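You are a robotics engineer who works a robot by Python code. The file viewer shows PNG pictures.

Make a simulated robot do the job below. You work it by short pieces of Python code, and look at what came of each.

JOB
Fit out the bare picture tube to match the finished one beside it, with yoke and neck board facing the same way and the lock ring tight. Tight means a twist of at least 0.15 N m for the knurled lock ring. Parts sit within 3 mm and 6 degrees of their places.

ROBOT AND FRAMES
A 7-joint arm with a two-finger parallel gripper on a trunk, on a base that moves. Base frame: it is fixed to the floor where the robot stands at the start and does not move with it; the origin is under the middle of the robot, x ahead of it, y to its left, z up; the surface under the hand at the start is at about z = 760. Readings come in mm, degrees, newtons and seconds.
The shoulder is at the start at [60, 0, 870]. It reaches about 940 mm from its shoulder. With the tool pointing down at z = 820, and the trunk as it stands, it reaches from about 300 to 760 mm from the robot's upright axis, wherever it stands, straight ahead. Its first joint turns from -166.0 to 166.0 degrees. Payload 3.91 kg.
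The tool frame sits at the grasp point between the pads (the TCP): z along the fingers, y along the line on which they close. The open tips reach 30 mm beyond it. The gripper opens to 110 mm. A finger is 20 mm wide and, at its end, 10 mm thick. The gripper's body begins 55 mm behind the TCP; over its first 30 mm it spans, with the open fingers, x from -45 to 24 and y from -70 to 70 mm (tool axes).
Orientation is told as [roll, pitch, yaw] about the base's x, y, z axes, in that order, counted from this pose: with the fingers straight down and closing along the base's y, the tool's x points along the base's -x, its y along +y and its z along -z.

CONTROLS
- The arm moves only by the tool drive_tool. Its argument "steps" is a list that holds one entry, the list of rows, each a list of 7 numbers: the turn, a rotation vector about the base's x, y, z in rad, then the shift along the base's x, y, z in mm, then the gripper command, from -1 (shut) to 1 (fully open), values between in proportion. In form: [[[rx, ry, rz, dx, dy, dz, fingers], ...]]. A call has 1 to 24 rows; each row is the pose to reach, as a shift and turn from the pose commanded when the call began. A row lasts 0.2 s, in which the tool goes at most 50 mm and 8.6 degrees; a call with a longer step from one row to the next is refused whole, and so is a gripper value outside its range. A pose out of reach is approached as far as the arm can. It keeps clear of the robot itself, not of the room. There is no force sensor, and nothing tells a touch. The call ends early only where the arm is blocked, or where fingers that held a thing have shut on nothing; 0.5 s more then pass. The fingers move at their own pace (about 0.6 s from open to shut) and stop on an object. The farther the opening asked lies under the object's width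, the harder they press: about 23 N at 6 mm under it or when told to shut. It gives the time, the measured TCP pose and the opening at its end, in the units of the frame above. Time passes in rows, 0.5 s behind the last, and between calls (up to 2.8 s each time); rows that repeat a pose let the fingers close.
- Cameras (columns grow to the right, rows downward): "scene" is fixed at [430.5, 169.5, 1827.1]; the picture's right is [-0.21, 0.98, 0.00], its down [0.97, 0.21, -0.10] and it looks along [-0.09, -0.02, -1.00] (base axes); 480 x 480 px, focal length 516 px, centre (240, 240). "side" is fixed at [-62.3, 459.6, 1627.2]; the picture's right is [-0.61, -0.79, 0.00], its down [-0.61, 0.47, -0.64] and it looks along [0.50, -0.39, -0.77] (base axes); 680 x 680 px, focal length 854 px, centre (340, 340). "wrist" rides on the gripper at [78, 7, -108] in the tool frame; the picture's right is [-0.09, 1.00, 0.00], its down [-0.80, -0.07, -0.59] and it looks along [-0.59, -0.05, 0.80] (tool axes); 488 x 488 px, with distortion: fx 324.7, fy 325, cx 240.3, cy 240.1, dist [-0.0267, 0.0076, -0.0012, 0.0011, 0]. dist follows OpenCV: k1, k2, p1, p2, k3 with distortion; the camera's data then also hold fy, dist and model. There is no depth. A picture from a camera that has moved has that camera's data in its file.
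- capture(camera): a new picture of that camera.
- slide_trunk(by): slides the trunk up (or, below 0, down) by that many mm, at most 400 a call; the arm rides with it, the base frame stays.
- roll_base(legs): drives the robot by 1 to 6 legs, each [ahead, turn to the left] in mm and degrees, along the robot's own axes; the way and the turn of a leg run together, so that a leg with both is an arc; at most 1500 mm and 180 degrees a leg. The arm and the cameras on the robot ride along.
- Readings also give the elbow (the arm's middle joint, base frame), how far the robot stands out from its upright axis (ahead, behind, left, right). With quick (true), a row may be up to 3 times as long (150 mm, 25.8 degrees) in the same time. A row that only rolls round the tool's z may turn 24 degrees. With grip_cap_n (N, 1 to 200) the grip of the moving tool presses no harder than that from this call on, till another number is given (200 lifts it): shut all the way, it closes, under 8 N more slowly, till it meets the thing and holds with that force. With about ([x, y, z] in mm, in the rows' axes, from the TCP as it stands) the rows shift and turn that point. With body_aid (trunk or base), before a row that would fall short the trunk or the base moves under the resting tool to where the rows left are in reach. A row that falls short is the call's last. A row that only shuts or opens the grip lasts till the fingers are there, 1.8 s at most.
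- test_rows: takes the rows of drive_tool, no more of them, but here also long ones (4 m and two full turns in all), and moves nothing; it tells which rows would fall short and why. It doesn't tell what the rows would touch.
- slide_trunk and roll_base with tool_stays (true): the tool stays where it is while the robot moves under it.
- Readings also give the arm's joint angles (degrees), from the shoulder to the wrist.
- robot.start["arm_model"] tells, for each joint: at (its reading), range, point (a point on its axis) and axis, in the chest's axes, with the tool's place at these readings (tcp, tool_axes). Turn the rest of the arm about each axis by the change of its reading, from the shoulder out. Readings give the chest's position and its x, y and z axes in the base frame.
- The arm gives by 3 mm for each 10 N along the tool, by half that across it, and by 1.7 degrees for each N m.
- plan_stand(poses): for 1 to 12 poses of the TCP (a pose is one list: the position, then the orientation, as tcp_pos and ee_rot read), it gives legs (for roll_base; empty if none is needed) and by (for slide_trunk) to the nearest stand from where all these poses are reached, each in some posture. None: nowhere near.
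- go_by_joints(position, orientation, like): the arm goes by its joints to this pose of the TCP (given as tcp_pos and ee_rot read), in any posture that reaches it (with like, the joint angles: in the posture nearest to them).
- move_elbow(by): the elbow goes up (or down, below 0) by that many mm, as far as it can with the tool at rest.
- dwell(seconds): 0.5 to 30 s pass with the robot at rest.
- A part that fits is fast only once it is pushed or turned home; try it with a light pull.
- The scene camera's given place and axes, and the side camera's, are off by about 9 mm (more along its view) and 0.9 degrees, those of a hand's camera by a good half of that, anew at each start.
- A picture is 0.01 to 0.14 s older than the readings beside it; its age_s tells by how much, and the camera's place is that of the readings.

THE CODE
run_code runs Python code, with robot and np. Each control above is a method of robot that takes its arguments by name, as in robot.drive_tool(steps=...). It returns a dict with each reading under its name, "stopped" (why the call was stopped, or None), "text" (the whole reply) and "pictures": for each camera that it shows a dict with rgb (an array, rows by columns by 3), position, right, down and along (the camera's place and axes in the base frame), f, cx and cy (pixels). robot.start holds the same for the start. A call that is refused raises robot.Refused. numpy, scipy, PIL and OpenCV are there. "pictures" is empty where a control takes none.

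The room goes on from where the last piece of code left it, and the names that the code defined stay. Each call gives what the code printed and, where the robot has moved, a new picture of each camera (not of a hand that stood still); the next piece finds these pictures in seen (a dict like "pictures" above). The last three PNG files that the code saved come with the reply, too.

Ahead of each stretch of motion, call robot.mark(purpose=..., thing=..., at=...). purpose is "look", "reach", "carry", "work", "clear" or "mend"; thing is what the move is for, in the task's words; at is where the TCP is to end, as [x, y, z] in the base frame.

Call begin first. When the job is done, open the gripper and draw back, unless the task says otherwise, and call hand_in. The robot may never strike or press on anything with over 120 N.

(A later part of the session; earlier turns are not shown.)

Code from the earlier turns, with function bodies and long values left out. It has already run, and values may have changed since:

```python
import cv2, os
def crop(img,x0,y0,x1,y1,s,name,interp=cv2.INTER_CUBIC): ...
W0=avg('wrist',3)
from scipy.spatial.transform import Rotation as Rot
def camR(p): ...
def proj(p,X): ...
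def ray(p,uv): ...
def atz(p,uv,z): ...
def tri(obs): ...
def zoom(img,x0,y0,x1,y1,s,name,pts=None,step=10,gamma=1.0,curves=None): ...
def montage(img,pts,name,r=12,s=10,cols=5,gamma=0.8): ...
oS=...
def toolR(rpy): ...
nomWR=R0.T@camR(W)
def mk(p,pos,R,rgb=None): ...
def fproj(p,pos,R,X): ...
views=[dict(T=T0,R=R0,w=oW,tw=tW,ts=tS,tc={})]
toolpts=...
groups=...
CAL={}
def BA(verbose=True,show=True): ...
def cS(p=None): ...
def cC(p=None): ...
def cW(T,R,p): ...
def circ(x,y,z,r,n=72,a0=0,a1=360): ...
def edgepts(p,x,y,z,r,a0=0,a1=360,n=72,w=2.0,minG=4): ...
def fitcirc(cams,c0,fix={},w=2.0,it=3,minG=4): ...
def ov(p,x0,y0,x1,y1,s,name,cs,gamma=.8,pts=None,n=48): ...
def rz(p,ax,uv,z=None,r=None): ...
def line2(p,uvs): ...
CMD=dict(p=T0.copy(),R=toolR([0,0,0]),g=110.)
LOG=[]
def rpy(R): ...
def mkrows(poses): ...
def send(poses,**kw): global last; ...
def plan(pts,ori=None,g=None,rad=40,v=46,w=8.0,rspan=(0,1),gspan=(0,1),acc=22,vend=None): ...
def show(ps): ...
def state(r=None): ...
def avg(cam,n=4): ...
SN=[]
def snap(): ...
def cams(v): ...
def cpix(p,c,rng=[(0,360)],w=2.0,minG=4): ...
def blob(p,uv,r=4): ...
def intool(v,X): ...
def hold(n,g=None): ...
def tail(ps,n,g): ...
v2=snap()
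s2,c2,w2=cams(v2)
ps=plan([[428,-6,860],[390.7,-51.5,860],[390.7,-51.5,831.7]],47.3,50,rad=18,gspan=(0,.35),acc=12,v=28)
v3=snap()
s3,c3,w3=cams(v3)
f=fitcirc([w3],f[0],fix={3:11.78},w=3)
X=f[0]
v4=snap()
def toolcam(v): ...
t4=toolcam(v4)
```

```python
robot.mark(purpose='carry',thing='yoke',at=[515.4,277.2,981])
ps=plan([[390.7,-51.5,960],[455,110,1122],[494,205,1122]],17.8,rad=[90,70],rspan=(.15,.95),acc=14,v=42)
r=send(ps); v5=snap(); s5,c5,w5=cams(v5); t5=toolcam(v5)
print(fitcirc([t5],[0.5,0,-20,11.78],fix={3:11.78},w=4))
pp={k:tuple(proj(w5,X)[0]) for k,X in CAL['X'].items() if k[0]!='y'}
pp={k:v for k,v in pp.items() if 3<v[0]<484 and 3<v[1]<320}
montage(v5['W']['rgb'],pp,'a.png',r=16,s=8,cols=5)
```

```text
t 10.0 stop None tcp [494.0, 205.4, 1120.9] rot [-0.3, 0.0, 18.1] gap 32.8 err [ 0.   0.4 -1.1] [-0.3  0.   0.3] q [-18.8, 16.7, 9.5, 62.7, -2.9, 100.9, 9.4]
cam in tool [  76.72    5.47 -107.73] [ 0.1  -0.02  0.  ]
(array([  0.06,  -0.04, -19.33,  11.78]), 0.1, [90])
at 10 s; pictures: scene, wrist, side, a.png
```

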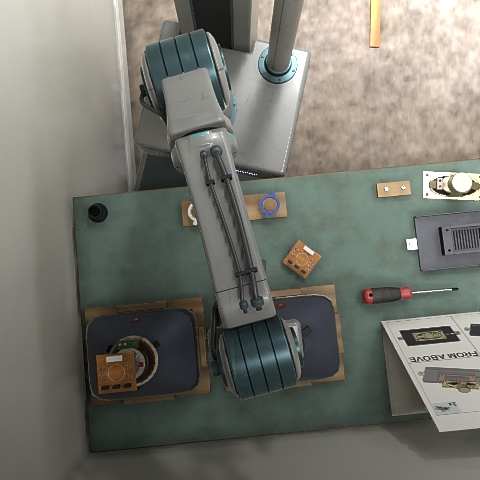

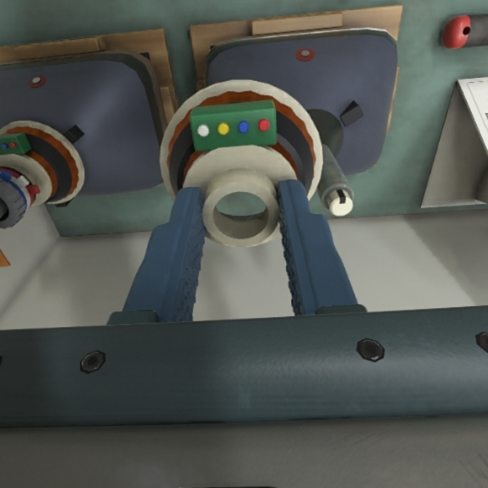

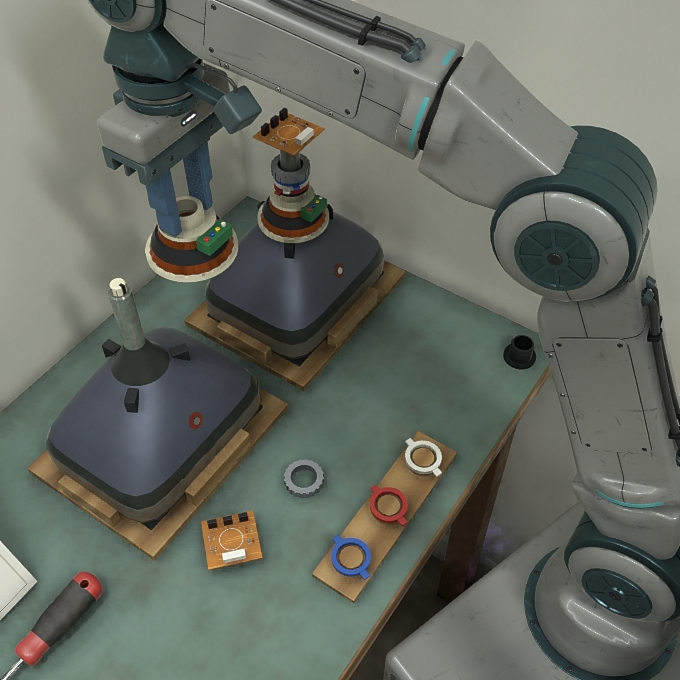

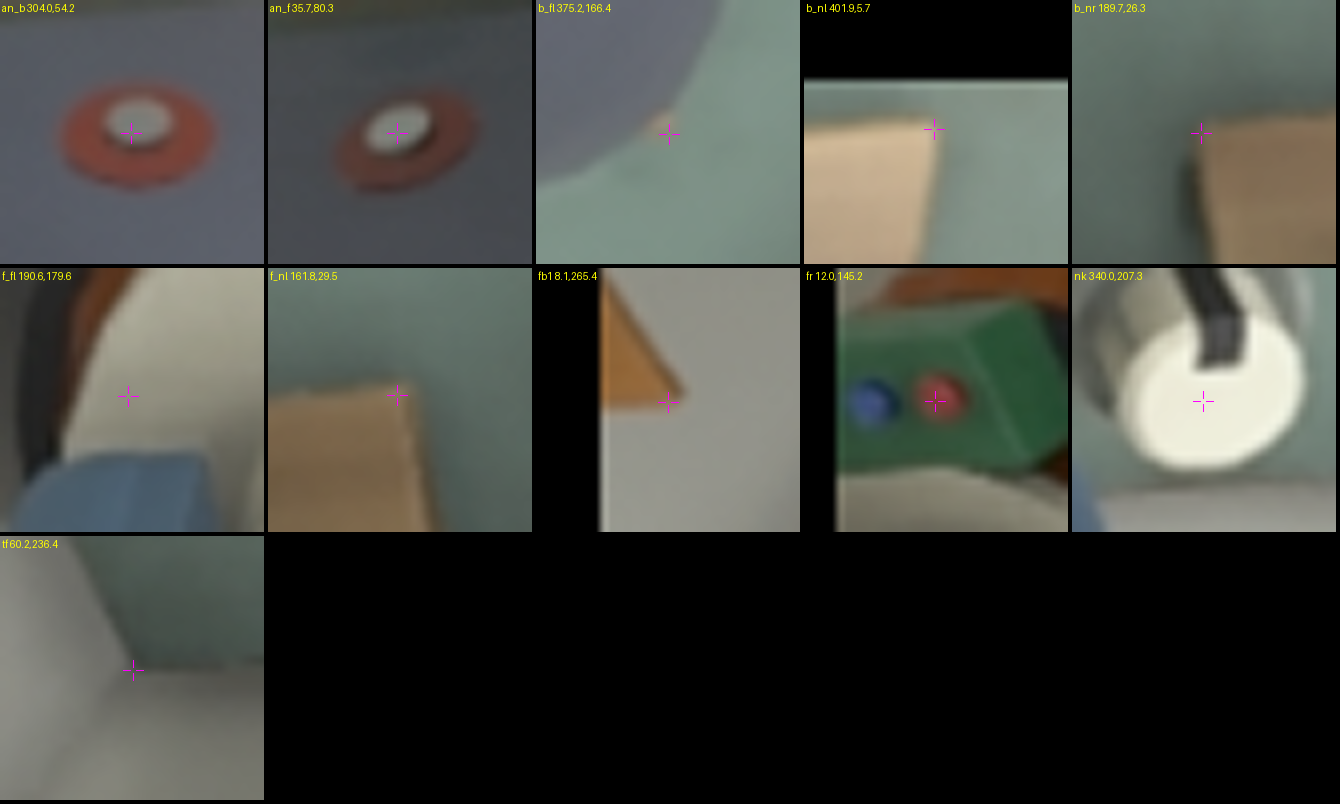

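```python
for v in SN:
    Rc=camR(v['W'])@nomWR.T
    print('cmd',v['cmd']['p'],'read-cmd',v['T']-v['cmd']['p'],'cam-cmd',v['W']['position']-v['cmd']['R']@[78,7,-108]-v['cmd']['p'],'rot read',rpy(v['R'])-rpy(v['cmd']['R']),'rot cam',rpy(Rc)-rpy(v['cmd']['R']))
am=robot.start['arm_model']
def fk(r):
    T=np.eye(4)
    for q,q0,pt,ax in zip(r['joint angles'],am['at'],am['point'],am['axis']):
        ax=np.array(ax)/np.linalg.norm(ax); R=Rot.from_rotvec(ax*np.radians(q-q0)).as_matrix(); M=np.eye(4); M[:3,:3]=R; M[:3,3]=pt-R@pt; T=T@M
    return T[:3,:3]@am['tcp']+T[:3,3]+r['chest position']
for c,r in LOG: print(fk(r)-c['p'],r['chest position'],r['robot x, y, heading'])
g=lambda v:cv2.cvtColor(v['W']['rgb'],cv2.COLOR_RGB2GRAY).astype(np.float32)[90:240,400:488]
print(cv2.phaseCorrelate(g(v3),g(v4),cv2.createHanningWindow((88,150),cv2.CV_32F)))
X=atz(w5,(341.7,205.8),1031.8)
nkp,f=cpix(w5,[*X,7.4],rng=[(-70,100)]); print(nkp,f)
nkp,f=cpix(w5,[*X,7.4],rng=[(-135,170)]); print(nkp,f)
v5['w']=dict(an_b=(304.8,52.7),an_f=(35.9,79.6),b_fl=(375.6,166.2),b_nl=(402.6,4.7),b_nr=(189.7,25.4),f_nl=(163.5,28.2),fb1=(10.9,264.8),fr=(12.6,144.6),tf=(60.3,236),nk=nkp)
pins={k:blob(w5,uv,8) for k,uv in dict(hw=(203,130),hy=(223,128),hr=(264,124)).items()}
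pinsS={k:blob(s5,uv,3) for k,uv in dict(hw=(224,224),hy=(219,228),hr=(208,237)).items()}
pinsS['hh'],f=cpix(s5,[494,205,1101,11.78],rng=[(130,280),(-50,80)]); print(f)
pins['hh']=cpix(t5,[0.3,0,-20,11.78])[0]
v5['tw']=pins; v5['ts']=pinsS
toolpts.update(hw=([33,-12,32],5),hy=([33,-4,32],5),hr=([33,12,32],5),hh=([-.3,0,20],1))
montage(v5['W']['rgb'],{**v5['w'],**pins},'a.png',r=14,s=8,cols=5);montage(v5['S']['rgb'],pinsS,'b.png',r=16,s=8,cols=5)
```

```text
cmd [435.2   2.8 880. ] read-cmd [-0.5  1.   0.3] cam-cmd [ 0.7 -0.5  0. ] rot read [0. 0. 0.] rot cam [-0.01 -0.23  0.01]
cmd [435.2   2.8 831.2] read-cmd [-0.3  0.   0.2] cam-cmd [ 1.76 -1.07 -0.9 ] rot read [ 0.1  0.  -0.1] rot cam [ 0.08 -0.24 -0.08]
cmd [390.7 -51.5 831.7] read-cmd [-0.2 -1.5 -1.2] cam-cmd [ 1.04 -2.32 -1.1 ] rot read [ 0.1 -0.3 -0.2] rot cam [-0.05 -0.43 -0.12]
cmd [390.7 -51.5 831.7] read-cmd [-0.4 -1.2 -1.3] cam-cmd [ 1.24 -1.32 -2.  ] rot read [ 0.1 -0.1 -0.2] rot cam [ 0.18 -0.19 -0.16]
cmd [ 494.  205. 1122.] read-cmd [ 0.   0.4 -1.1] cam-cmd [ 1.61 -0.52 -1.4 ] rot read [-0.3  0.   0.3] rot cam [-0.21 -0.05  0.3 ]
[-1.13  0.29  0.27] [-0.3, -0.4, 870.5] [1.7, -1.2, 0.2]
[-0.18 -0.11  0.33] [-0.2, -0.4, 870.5] [1.7, -1.2, 0.2]
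[-0.47 -0.9   0.22] [-0.2, -0.4, 870.5] [1.7, -1.2, 0.2]
[-0.21 -1.31  0.13] [-0.2, -0.5, 870.5] [1.7, -1.2, 0.2]
[ 0.84 -0.08 -0.43] [-0.1, -0.3, 870.5] [1.7, -1.2, 0.2]
((-0.7711724370145561, 0.1951224815541508), 0.924550705521195)
(np.float64(341.07656100874215), np.float64(205.88523824025188)) (array([ 514.24,  277.5 , 1031.8 ,    7.52]), 0.11, [40])
(np.float64(340.9961746828525), np.float64(206.01557097976675)) (array([ 514.35,  277.49, 1031.8 ,    7.44]), 0.1, [74])
(array([ 495.62,  203.79, 1101.  ,   11.9 ]), 0.14, [51])
at 10 s; pictures: a.png, b.png
```

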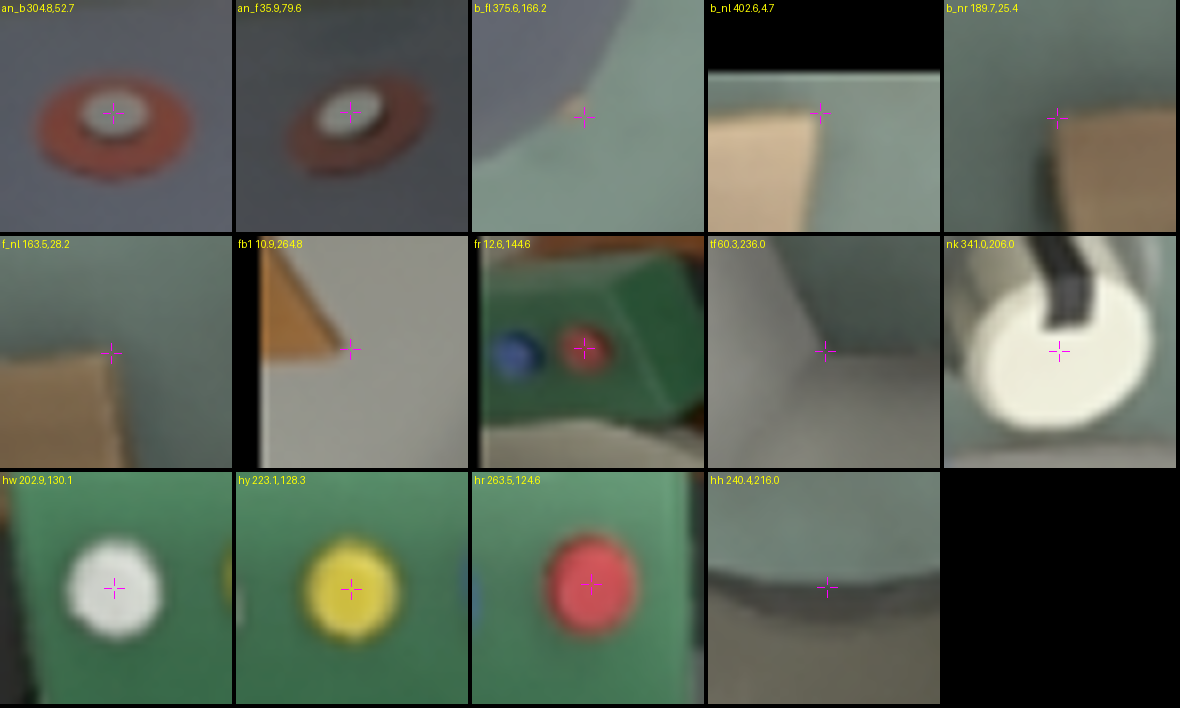

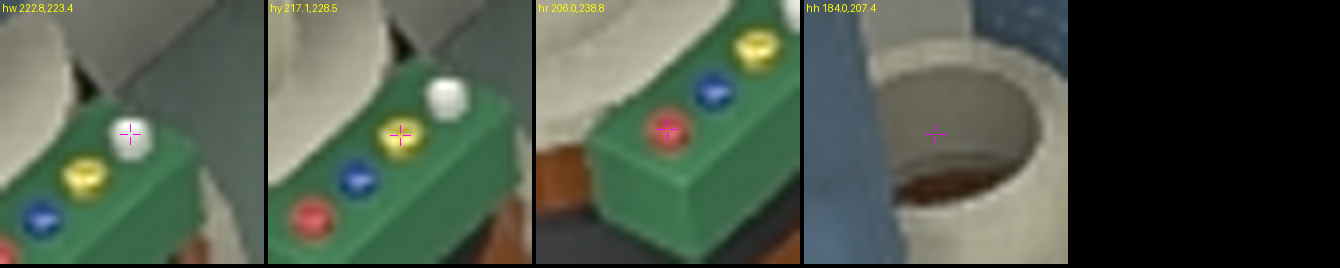

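```python
v5['ts']['hw']=(223.0,223.9)
def fuse(v):
    if 'Tr' in v: return
    v['Tr'],v['Rr']=v['T'],v['R']
    Rc=camR(v['W'])@nomWR.T
    Tc=v['W']['position']-v['Rr']@[78,7,-108]-[1.7,-.9,-.3]
    v['T']=(v['Tr']+Tc)/2
    v['R']=Rot.from_matrix([v['Rr'],v['cmd']['R']]).mean([.6,.4]).as_matrix()
for v in SN: fuse(v)
views.append(v5); POSESIG=np.array([.4,.4,.4,.1,.1,.1])
BA()
print('hand',CAL['vs'][-1][0],rpy(CAL['vs'][-1][1]))
d=CAL['TP']['hr']-CAL['TP']['hw']; print('yoke turn in hand',np.degrees(np.arctan2(d[0],d[1])))
s5,c5,w5=cams(v5); s_,c_=cS(),cC(); w5=cW(*CAL['vs'][-1],v5['W'])
N=CAL['X']['nk']
ov(w5,290,90,380,230,8,'a.png',[[*N,7.4],[*N[:2],1018,11.25],[*N[:2],940,11.25],[*N[:2],908,31]],n=36)
ov(s_,95,265,185,395,8,'b.png',[[*N,7.4],[*N[:2],1018,11.25],[*N[:2],940,11.25],[*N[:2],908,31]],n=36)
```

```text
cams
[[  4.1   -1.32   8.68   0.11  -0.13  -0.17]
 [  0.86   1.14 -12.49  -0.38   0.18  -0.33]
 [  1.05  -4.45  10.4   -0.41  -0.07  -0.52]]
sd
[[1.87 1.43 1.52 0.09 0.11 0.1 ]
 [1.9  1.98 1.61 0.12 0.11 0.12]
 [0.39 0.35 0.48 0.11 0.12 0.11]]
views
[[-0.03  0.19 -0.12  0.    0.01 -0.04]
 [ 0.09  0.13  0.01 -0.01  0.   -0.02]
 [-0.17 -0.05 -0.08 -0.01  0.    0.04]
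 [ 0.11 -0.25  0.18 -0.   -0.06  0.04]]
rms 0.18060762335804773 big [('W3', 'f_nl', array([-1. ,  0.4]))]
an_b [449.63 256.55 856.9 ] [0.67 0.65 0.86]
an_f [534.94  -4.33 856.89] [0.59 0.54 0.86]
b_fl [569.43 423.86 769.61] [1.07 1.09 0.81]
b_nl [385.31 363.01 769.59] [0.88 0.87 0.81]
b_nr [460.34 133.43 769.55] [0.59 0.61 0.81]
bc1 [386.78 301.37 776.19] [0.89 0.81 1.1 ]
bc2 [363.12 249.03 776.2 ] [0.82 0.75 1.1 ]
bc3 [310.44 272.27 776.22] [0.84 0.78 1.1 ]
bc4 [334.27 324.91 776.16] [0.91 0.83 1.1 ]
f_fl [654.61 162.7  769.59] [0.92 0.93 0.81]
f_nl [470.84 102.41 769.7 ] [0.54 0.6  0.78]
f_nr [ 546.14 -128.34  769.62] [0.76 0.71 0.82]
fb1 [ 619.1    54.21 1036.04] [0.81 0.66 0.8 ]
fb2 [ 581.97  -19.43 1036.08] [0.8  0.66 0.8 ]
fb3 [ 564.96   35.57 1036.16] [0.78 0.62 0.81]
fr [564.79  18.23 949.37] [0.57 0.52 0.71]
fw [572.15  -4.55 949.33] [0.63 0.55 0.72]
fy [569.59   3.04 949.37] [0.63 0.54 0.71]
lk [367.18 176.84 769.8 ] [0.64 0.64 1.01]
nk [ 515.21  278.18 1030.7 ] [0.67 0.61 0.77]
rb [252.97 197.66 780.75] [0.77 0.74 1.16]
rr [276.29 126.58 780.75] [0.69 0.71 1.16]
rw [299.45  55.3  780.75] [0.66 0.7  1.16]
st1 [335.71  30.79 766.4 ] [0.49 0.5  0.83]
st2 [284.41  14.74 766.38] [0.62 0.67 0.87]
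st3 [216.44 222.39 766.39] [0.8  0.78 0.87]
st4 [266.47 239.33 766.35] [0.81 0.76 0.87]
tc [ 324.99 -213.25  756.01] [0.7  0.78 1.28]
tf [826.93 -50.51 756.  ] [1.32 1.1  1.29]
yh [434.83   3.57 811.3 ] [0.49 0.44 0.94]
yr [402.5  -12.23 799.65] [0.44 0.42 0.92]
yw [419.69 -29.   799.6 ] [0.47 0.41 0.93]
yy [413.91 -23.39 799.65] [0.46 0.41 0.93]
{'Lp': array([  9.79, -55.22,  29.97]), 'Lm': array([ -9.79, -55.27,  30.11]), 'Rp': array([ 9.85, 55.23, 30.07]), 'Rm': array([-9.72, 55.26, 30.08]), 's1': array([ 22.86, -25.01, -62.92]), 's2': array([ 23.1 ,  24.98, -62.96]), 'Lp1': array([  9.73, -29.33,  29.89]), 'Rp1': array([ 9.8 , 29.36, 29.95]), 'hw': array([ 33.22, -12.32,  31.95]), 'hy': array([33.4 , -4.2 , 31.32]), 'hr': array([33.5 , 11.65, 31.61]), 'hh': array([-0.47, -0.06, 19.94])}
hand [ 494.11  205.07 1121.1 ] [-0.2  -0.06 18.02]
yoke turn in hand 0.6630133763627453
at 10 s; pictures: a.png, b.png
```

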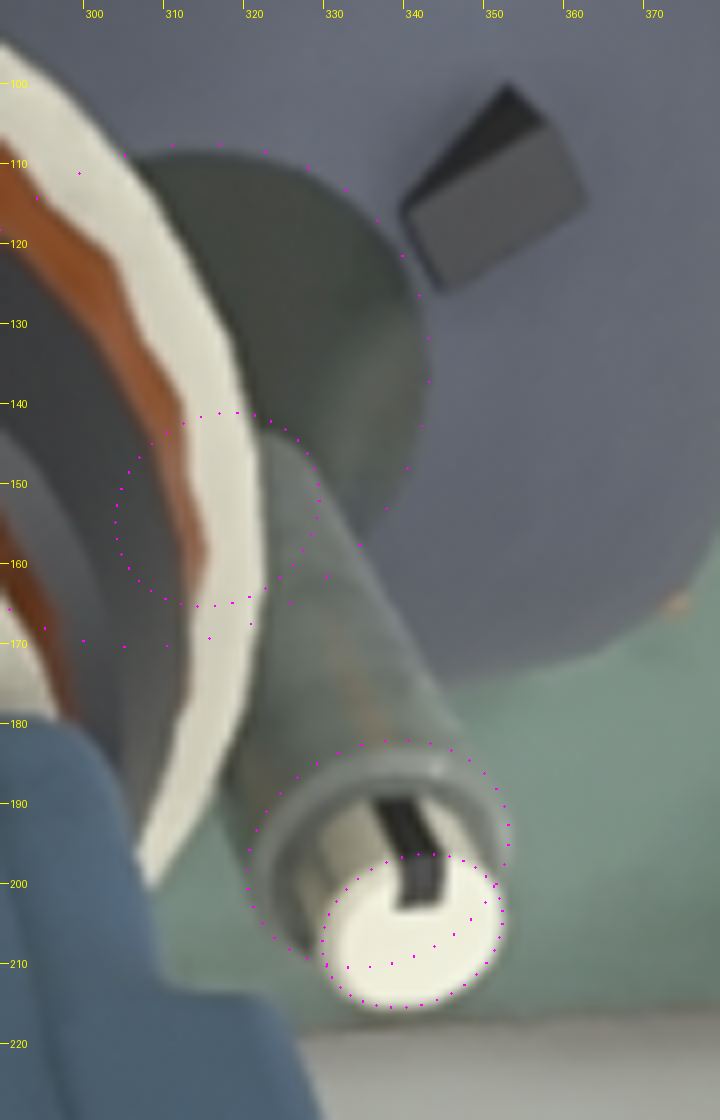

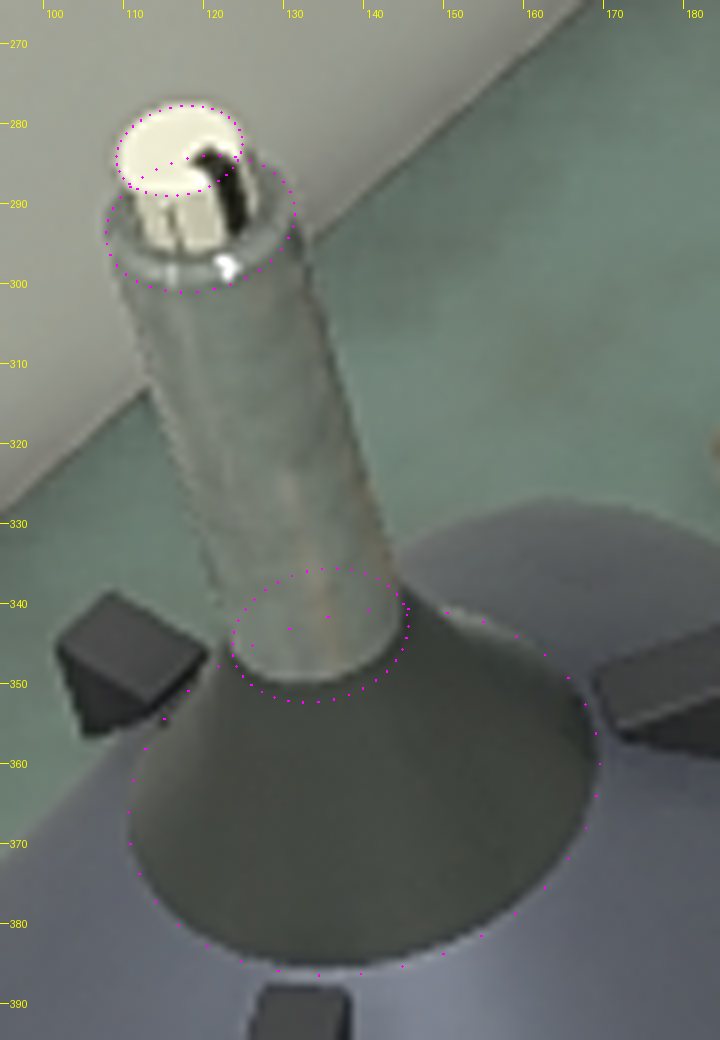

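```python
def snap():
    T,R=state(); v=dict(T=T,R=R,W=avg('wrist'),S=avg('side',2),C=avg('scene',2),w={},tw={},ts={},tc={},gap=last['finger_gap'],cmd=dict(CMD)); SN.append(v); fuse(v)
    print('fused-cmd',v['T']-CMD['p'],'fk-cmd',fk(last)-CMD['p'])
    return v
def zs(ps,zl,g=None):
    p,R,g0=ps[-1] if ps else (CMD['p'],CMD['R'],CMD['g'])
    return ps+[(np.array([p[0],p[1],z]),R,g0 if g is None else g) for z in zl]
ps=plan([[514.8,278.1,1122],[514.8,278.1,1072]],17.2,rad=22,acc=12,v=30,vend=16)
ps=zs(ps,[1064,1058,1053,1048])
r=send(ps); v6=snap(); t6=toolcam(v6)
print(fitcirc([t6],[0.5,0,-20,11.78],fix={3:11.78},w=4))
zoom(v6['W']['rgb'],130,70,350,290,5,'a.png')
```

```text
t 12.4 stop None tcp [514.4, 279.3, 1046.2] rot [-0.2, 0.0, 17.0] gap 32.8 err [-0.4  1.2 -1.8] [-0.2  0.  -0.2] q [-24.8, 23.5, 10.6, 65.1, -4.3, 91.8, 17.3]
fused-cmd [ 0.22  0.13 -1.34] fk-cmd [ 0.1   0.18 -0.31]
(array([  0.2 ,  -0.04, -19.46,  11.78]), 0.1, [90])
at 12 s; pictures: scene, wrist, side, a.png
```

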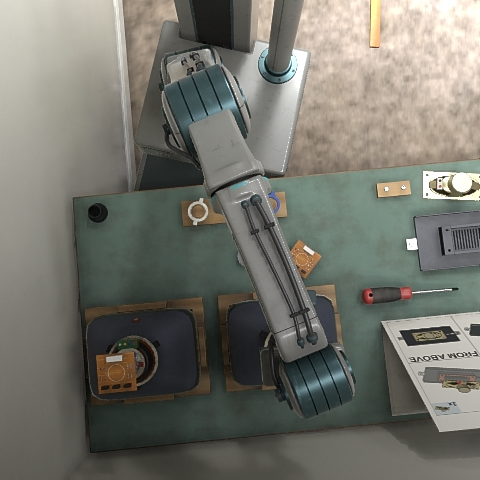

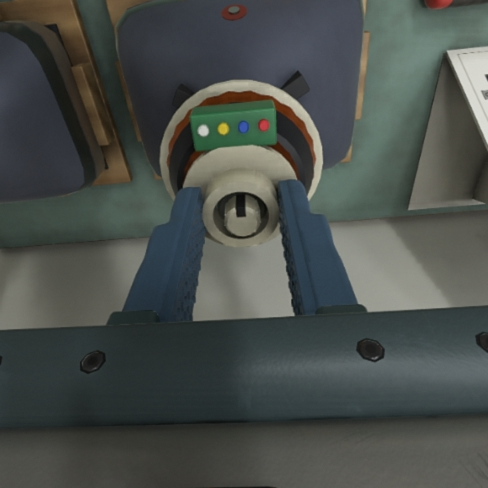

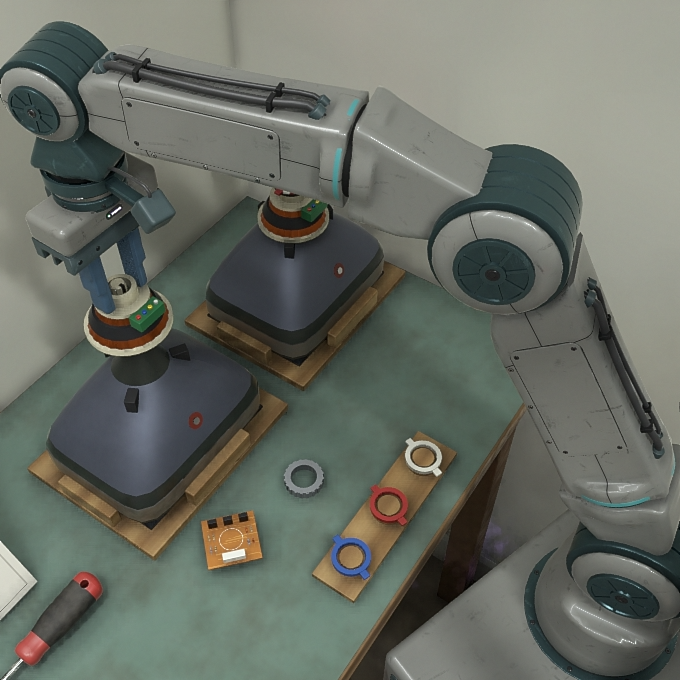

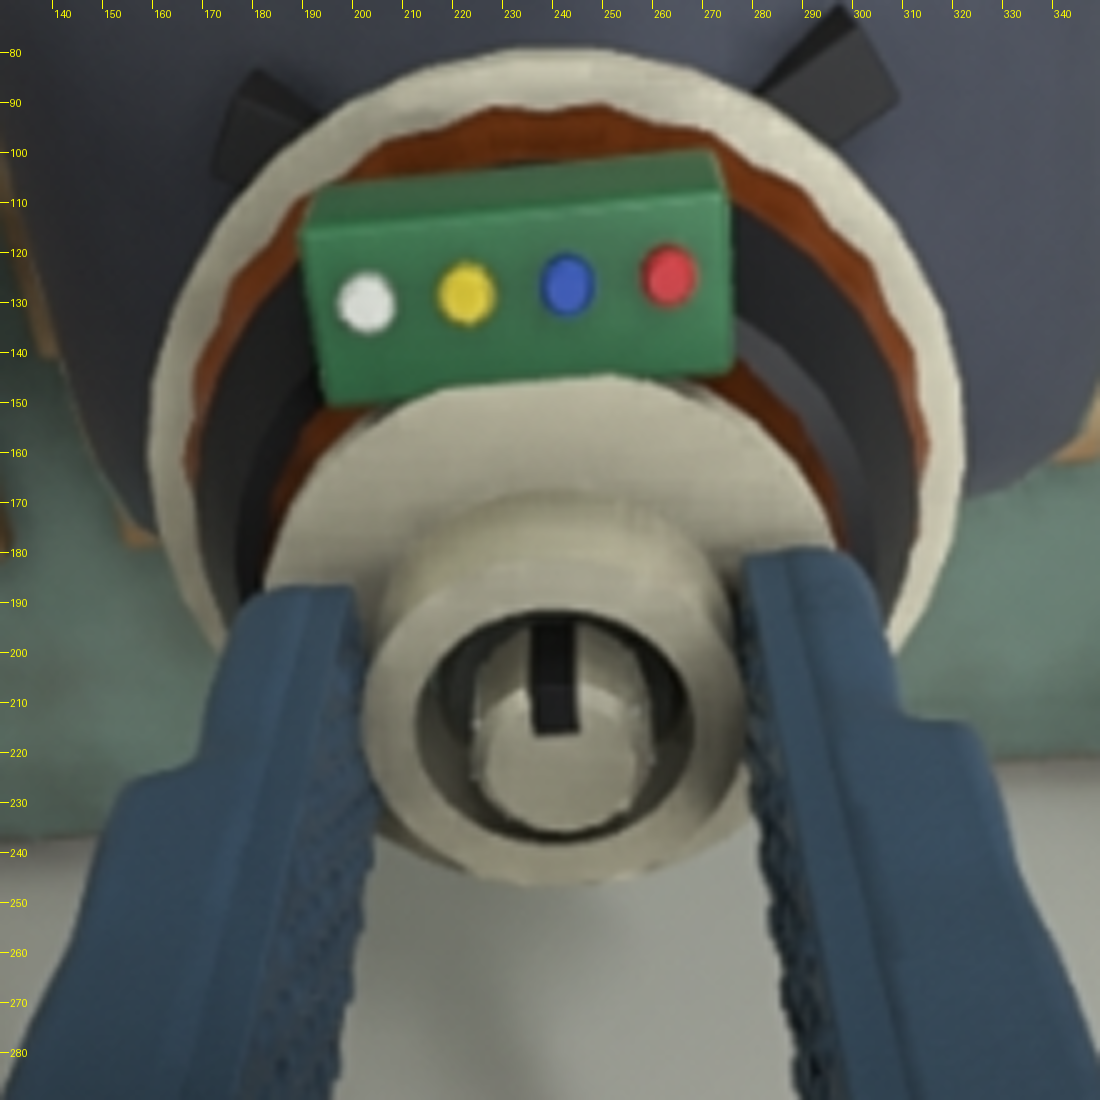

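```python
r=send(zs([],[1040,1025,1010,997,988,983,979,976])); v7=snap(); t7=toolcam(v7)
s7,c7,w7=cams(v7)
for v in (v6,v7): print([np.round(blob(v['W'],uv,8),2) for uv in [(203,130),(263.5,124.6)]])
zoom(v7['W']['rgb'],130,50,350,330,4,'a.png'); zoom(v7['S']['rgb'],70,260,210,420,6,'b.png')
```

```text
t 14.2 stop None tcp [514.3, 279.2, 981.3] rot [0.1, -0.2, 16.9] gap 32.8 err [-0.5  1.1  5.3] [ 0.1 -0.2 -0.3] q [-24.2, 23.0, 10.5, 76.8, -4.1, 80.4, 17.5]
fused-cmd [-0.21  1.13  5.33] fk-cmd [-0.04  0.19  4.95]
[array([202.95, 130.17]), array([263.31, 124.68])]
[array([202.93, 130.27]), array([263.31, 124.67])]
at 14 s; pictures: scene, wrist, side, a.png, b.png
```

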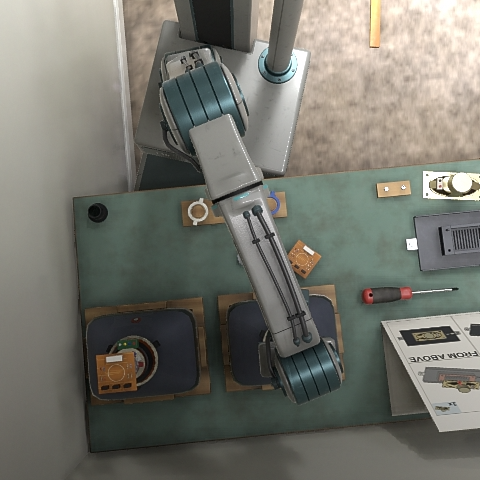

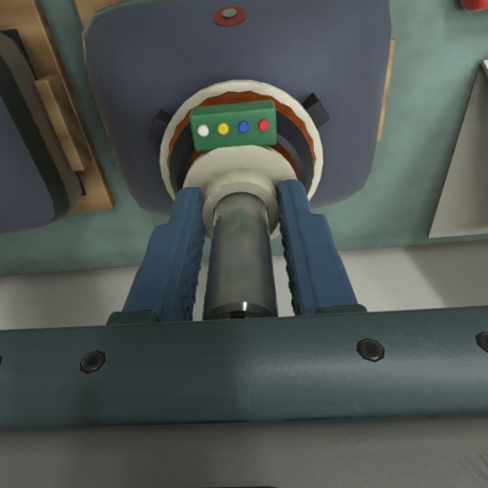

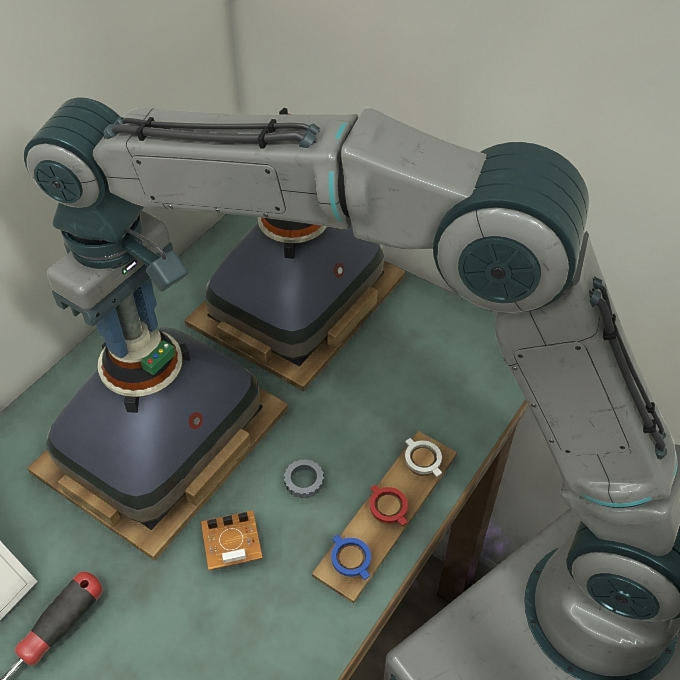

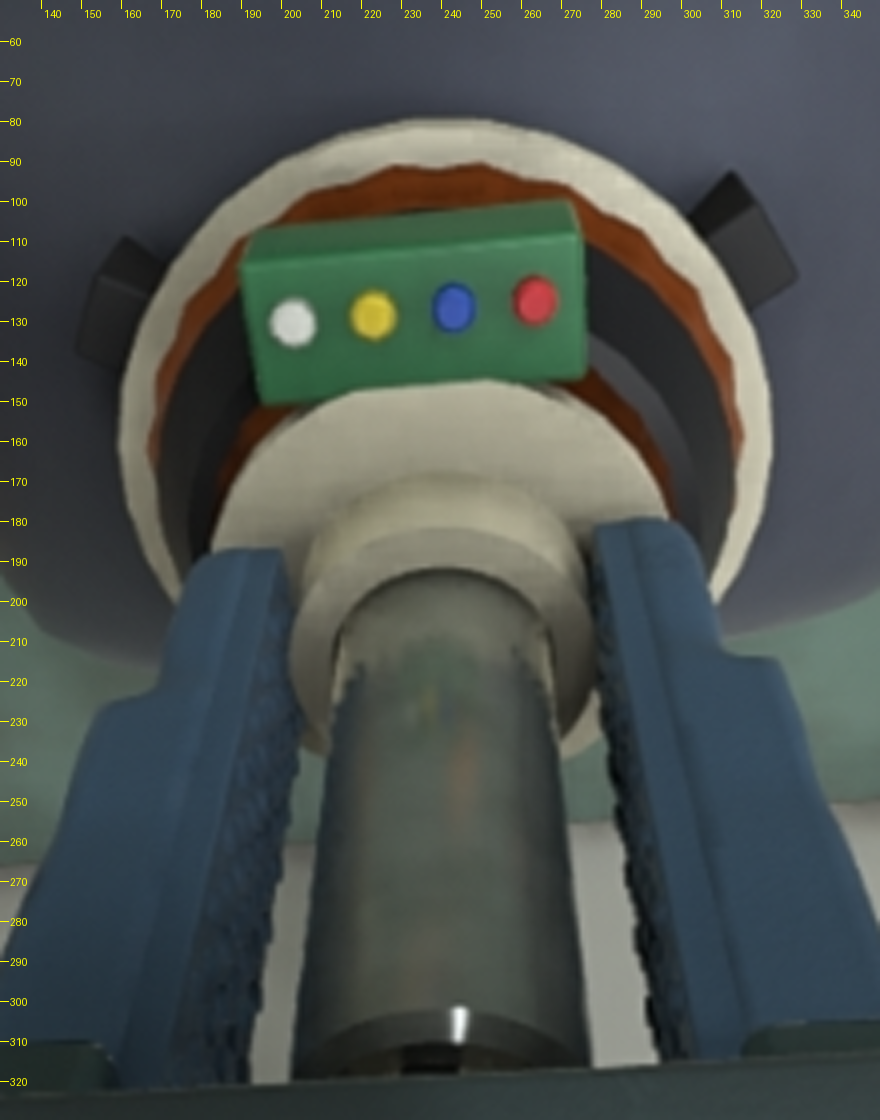

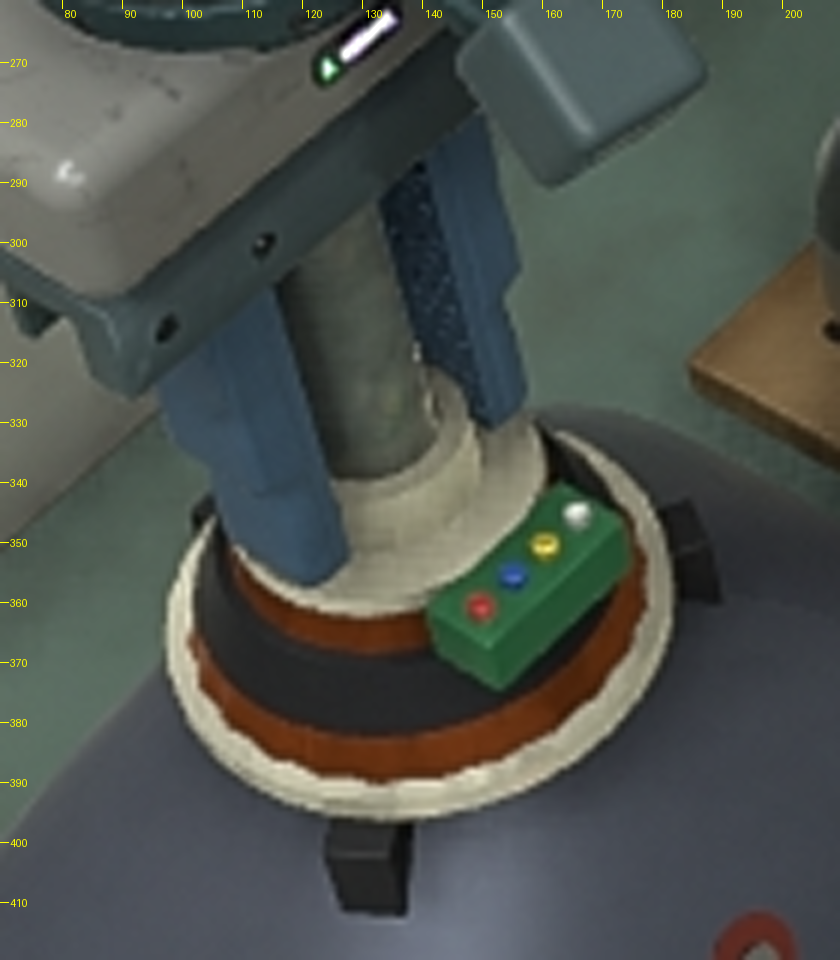

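```python
robot.mark(purpose='work',thing='yoke',at=[514.8,278.1,981.2])
r=send(zs([],[981,984])); v8=snap()
def shift(a,b,box,cam='W'):
    x0,y0,x1,y1=box
    g=lambda v:cv2.GaussianBlur(cv2.cvtColor(v[cam]['rgb'],cv2.COLOR_RGB2GRAY).astype(np.float32),(0,0),.7)[y0:y1,x0:x1]
    M=np.eye(2,3,dtype=np.float32); cc,M=cv2.findTransformECC(g(a),g(b),M,cv2.MOTION_TRANSLATION,(3,100,1e-6),None,1); return M[:,2],round(cc,3)
print('block in side',shift(v7,v8,(138,338,178,378),'S'),'hand',shift(v7,v8,(70,260,150,320),'S'))
```

```text
t 14.9 stop None tcp [516.1, 277.1, 982.6] rot [-0.1, 0.0, 17.0] gap 32.8 err [ 1.3 -1.  -1.4] [-0.1  0.  -0.2] q [-24.3, 23.0, 10.4, 76.2, -4.3, 81.2, 17.5]
fused-cmd [ 1.    0.17 -0.79] fk-cmd [ 0.42 -0.7   0.28]
block in side (array([-0.08, -2.16], dtype=float32), 0.989) hand (array([-0.87, -2.48], dtype=float32), 0.98)
at 15 s; pictures: scene, wrist, side
```

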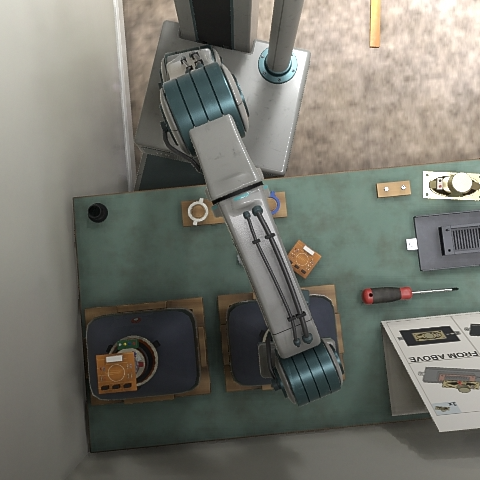

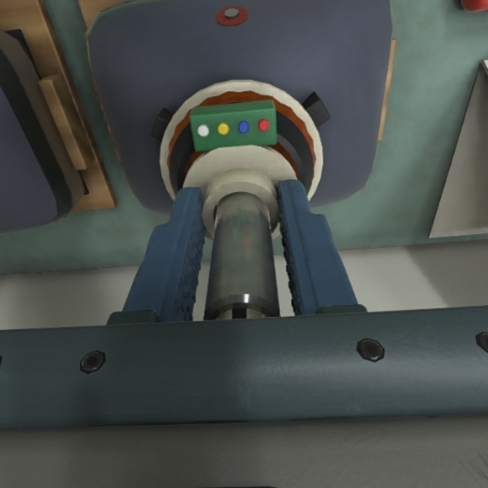

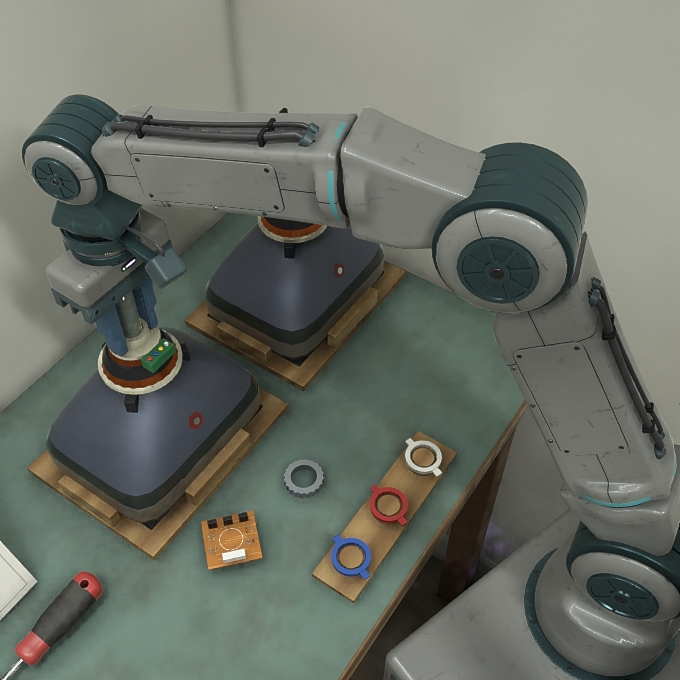

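```python
s7,c7,w7=cams(v7)
for k,uw,us in [('w',(203,130),(165.8,345.3)),('y',(223,128),(160.4,350.5)),('r',(263.4,124.6),(149.6,360.8))]:
    a,b=blob(w7,uw,8),blob(s7,us,3.5); print(k,*tri([(w7,a),(s7,b)]),CAL['X']['f'+k])
    v7['w']['n'+k]=a; oS['n'+k]=b
print('wedge',*tri([(s_,(134.6,402.3)),(w7,(318.3,98.5))]),*tri([(s_,(124.2,401.6)),(w7,(329.3,118.3))]))
print('yoke foot',fitcirc([(s7,[(100,230)])],[515,278.6,907,44.5],fix={0:515,1:278.6}),fitcirc([(s_,[(80,210)])],[600.5,17.4,907,44.5],fix={0:600.5,1:17.4}))
print('yoke foot r44.3',fitcirc([(s7,[(130,200)])],[515,278.6,907,44.5],fix={0:515,1:278.6,3:44.3}),fitcirc([(s_,[(110,180)])],[600.5,17.4,907,44.5],fix={0:600.5,1:17.4,3:44.3}),fitcirc([(s_,[(100,170)])],[434.8,3.6,757,44.5],fix={0:434.8,1:3.6,3:44.3}))
w_=cW(*CAL['vs'][0],W0)
s5,c5,_=cams(v5)
print('sleeve hole',fitcirc([s_,c5,w_],[346.3,-152.7,788,11.8],minG=2))
print('sleeve flange',fitcirc([s_,c5,w_],[346.3,-152.7,760,21]))
ov(w_,165,0,215,50,20,'a.png',[[346.4,-152.7,787.5,11.8],[346.4,-152.7,787.5,14.5],[346.4,-152.7,760,21]],gamma=.5)
ov(s_,495,325,545,375,20,'b.png',[[346.4,-152.7,787.5,11.8],[346.4,-152.7,787.5,14.5],[346.4,-152.7,760,21]],gamma=.5)
zoom(v3['S']['rgb'],380,110,680,420,4,'c.png',step=20)
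```

```text
w [485.63 257.3  951.05] [array([-1.4, -1.2]), array([-0.7,  0. ])] [572.15  -4.55 949.33]
y [483.36 264.84 950.5 ] [array([-1.3, -1.4]), array([-0.7, -0. ])] [569.59   3.04 949.37]
r [478.57 279.92 950.43] [array([-1.1, -1.5]), array([-0.7, -0.1])] [564.79  18.23 949.37]
wedge [472.48 308.45 909.8 ] [array([-0.4, -0.1]), array([-0.5, -0.7])] [479.82 316.76 910.24] [array([-0.8, -0.2]), array([-0.8, -1.5])]
yoke foot (array([515.  , 278.6 , 909.03,  43.82]), 0.28, [32]) (array([600.5 ,  17.4 , 909.33,  43.96]), 0.13, [32])
yoke foot r44.3 (array([515.  , 278.6 , 909.63,  44.3 ]), 0.17, [17]) (array([600.5 ,  17.4 , 909.67,  44.3 ]), 0.11, [17]) (array([434.8 ,   3.6 , 759.89,  44.3 ]), 0.12, [8])
sleeve hole (array([ 346.1 , -152.43,  787.96,   11.88]), 0.26, [85, 78, 83])
sleeve flange (array([ 346.2 , -152.53,  759.83,   21.13]), 0.17, [69, 90, 83])
at 15 s; pictures: a.png, b.png, c.png
```

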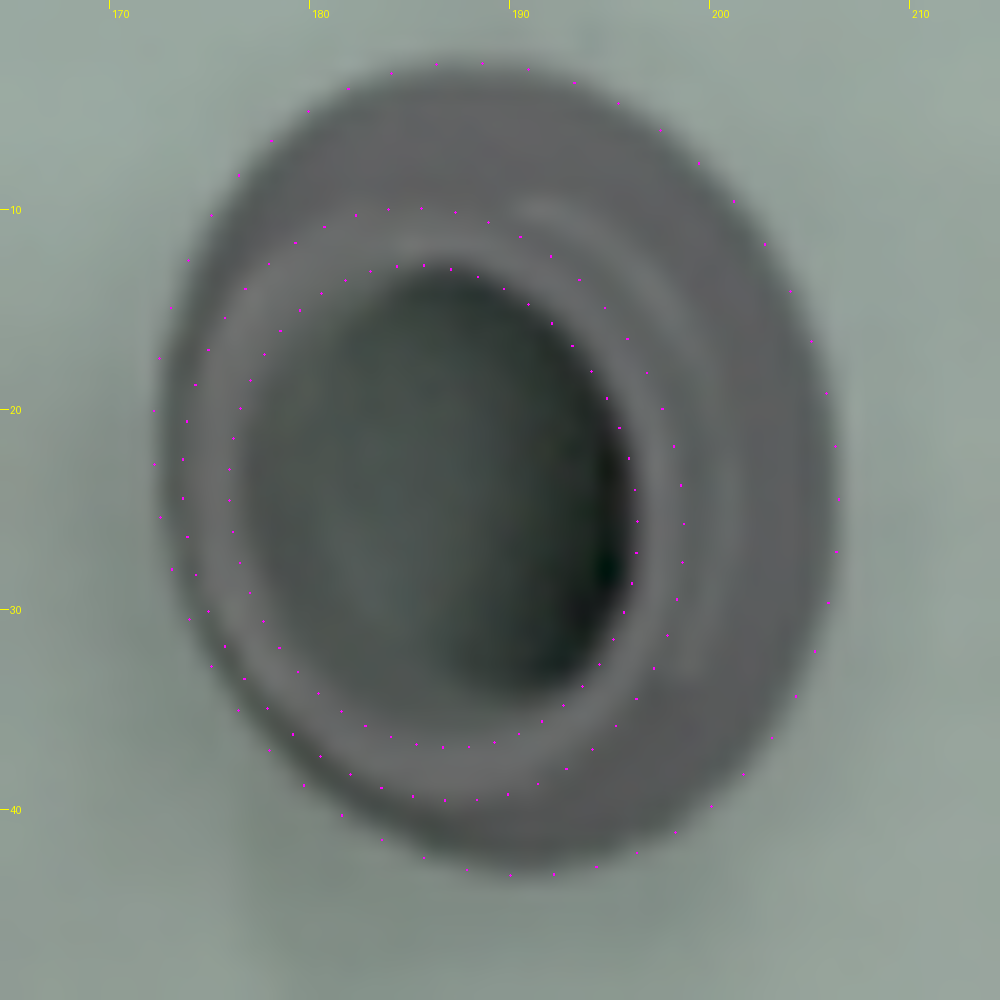

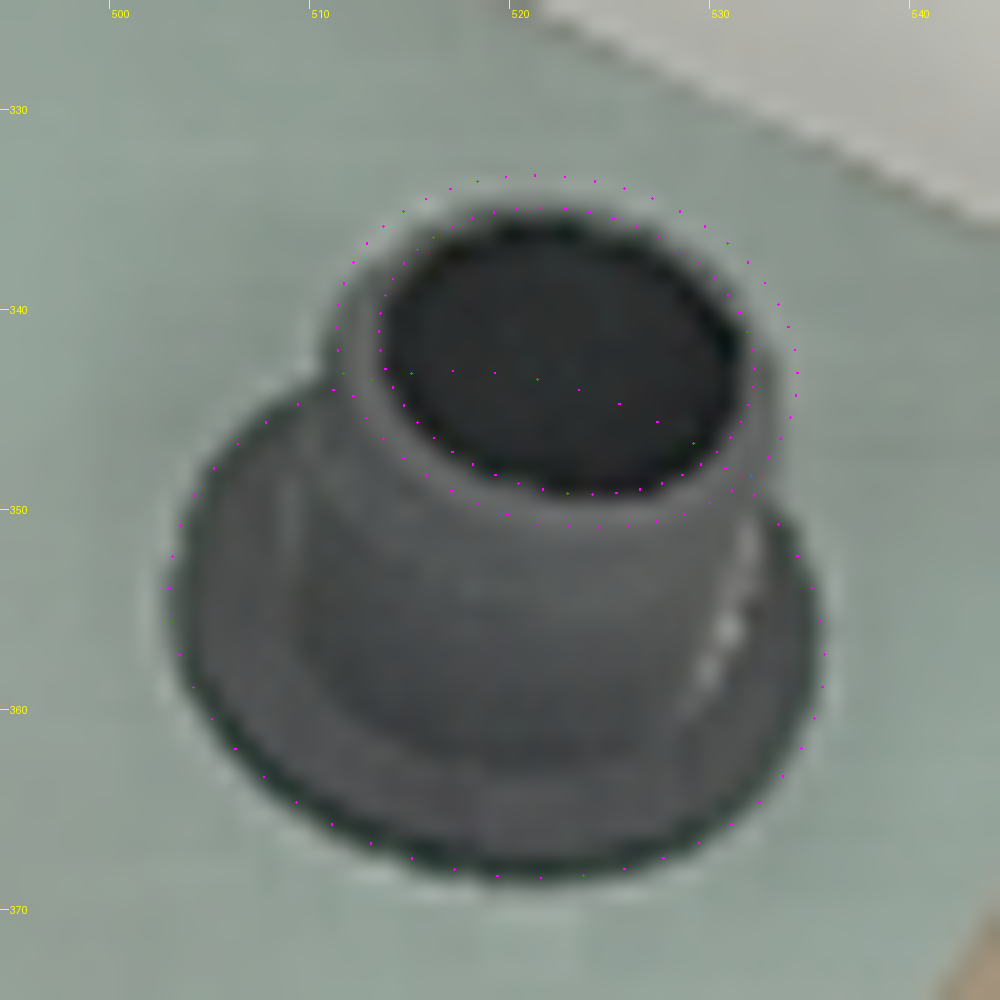

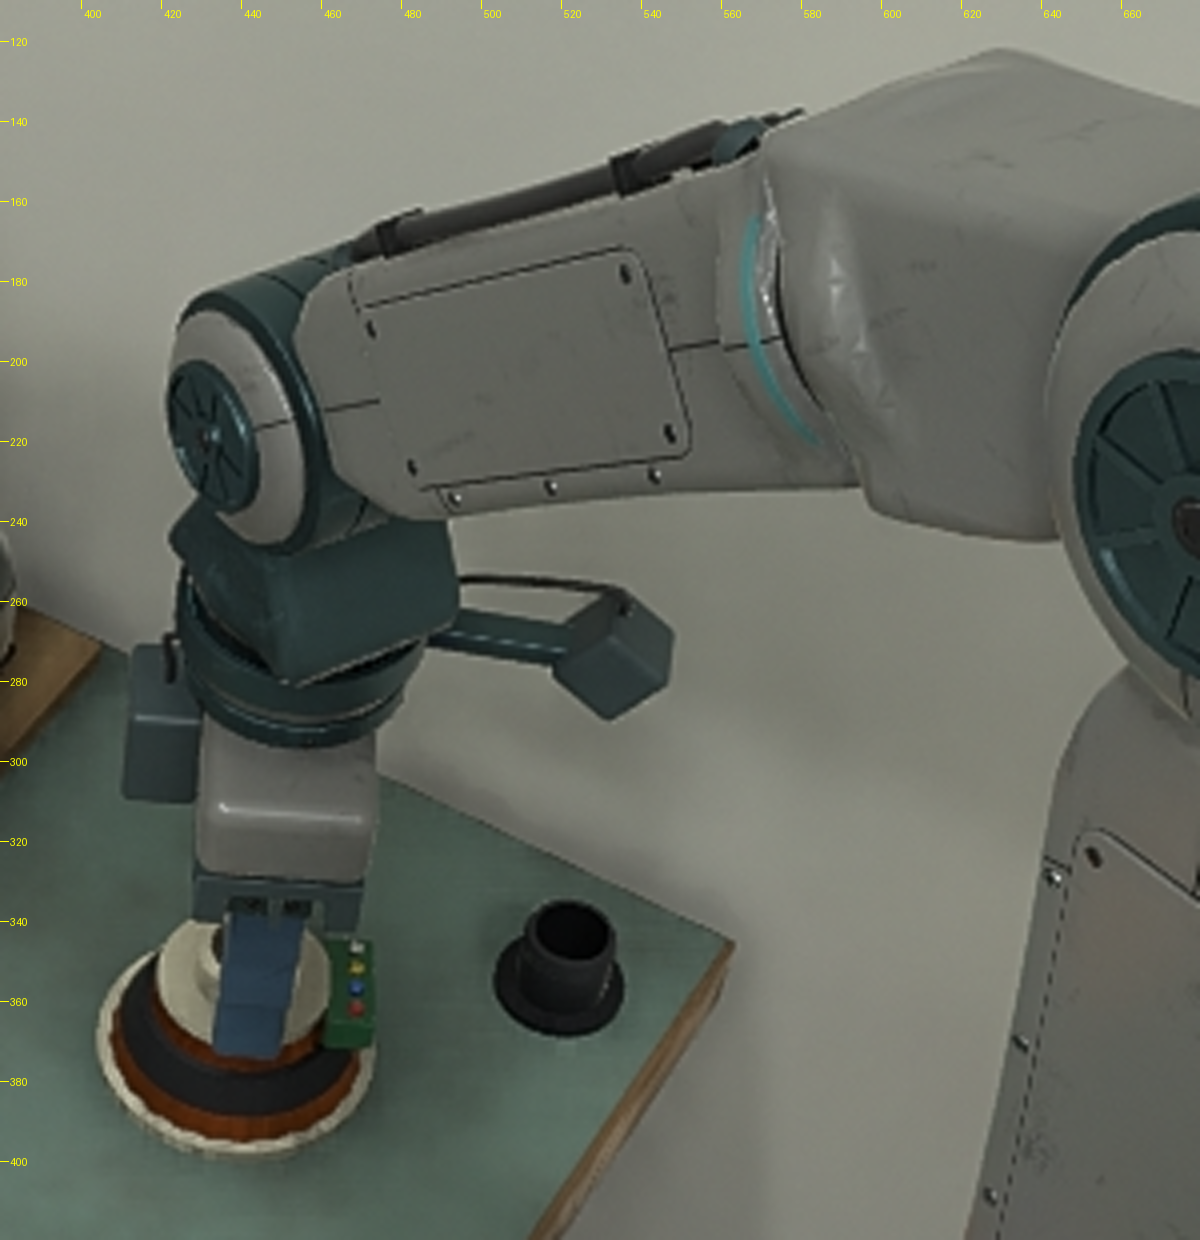

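```python
TH=17.9; ex=np.array([np.cos(np.radians(TH)),np.sin(np.radians(TH)),0]); ey=np.array([-ex[1],ex[0],0]); ez=np.array([0,0,1.])
views.append(v7); groups.append(['nw','ny','nr'])
r=send(zs([],[981.5,979.5]))
robot.mark(purpose='clear',thing='yoke',at=(CMD['p']-48*ex+30*ez).tolist())
p0=CMD['p'].copy()
ps=hold(1,50)+[(p,R,50) for p,R,g in plan([p0+20*ez,p0-48*ex+30*ez],rad=18,acc=16,vend=30)]
r=send(ps)
ORI_S=[0,-15,-50]; Rs=toolR(ORI_S); G=np.array([346.2,-152.5,778.5]); Tg=G-20.7*Rs[:,2]; pre=Tg-38*Rs[:,2]
robot.mark(purpose='reach',thing='ring sleeve',at=Tg.tolist())
ps=plan([pre-70*Rs[:,2],pre],ORI_S,50,rad=60,rspan=(0,.85),vend=16)
print(robot.test_rows(steps=[mkrows(ps)])['text'])
r=send(ps); v9=snap(); s9,c9,w9=cams(v9)
zoom(v9['W']['rgb'],160,90,320,250,7,'a.png',gamma=.55)
```

```text
t 15.4 stop None tcp [514.7, 278.5, 981.4] rot [0.0, -0.1, 17.0] gap 32.8 err [-0.1  0.4  1.9] [ 0.  -0.1 -0.2] q [-24.3, 23.0, 10.5, 76.7, -4.2, 80.7, 17.6]
t 17.1 stop None tcp [469.6, 264.2, 1009.3] rot [0.0, -0.2, 17.0] gap 49.5 err [ 0.48  0.85 -0.2 ] [ 0.  -0.2 -0.2] q [-24.2, 15.1, 11.0, 83.3, -2.9, 81.6, 18.3]
every row is in reach
t 20.1 stop None tcp [335.5, -142.3, 833.8] rot [-0.2, -14.9, -49.7] gap 49.5 err [-0.93 -1.44 -1.4 ] [-0.2  0.1  0.3] q [5.0, -7.8, -16.5, 142.4, -17.4, 33.1, 41.8]
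fused-cmd [-1.64 -1.86 -1.09] fk-cmd [-0.65 -1.97 -1.41]
at 20 s; pictures: scene, wrist, side, a.png
```

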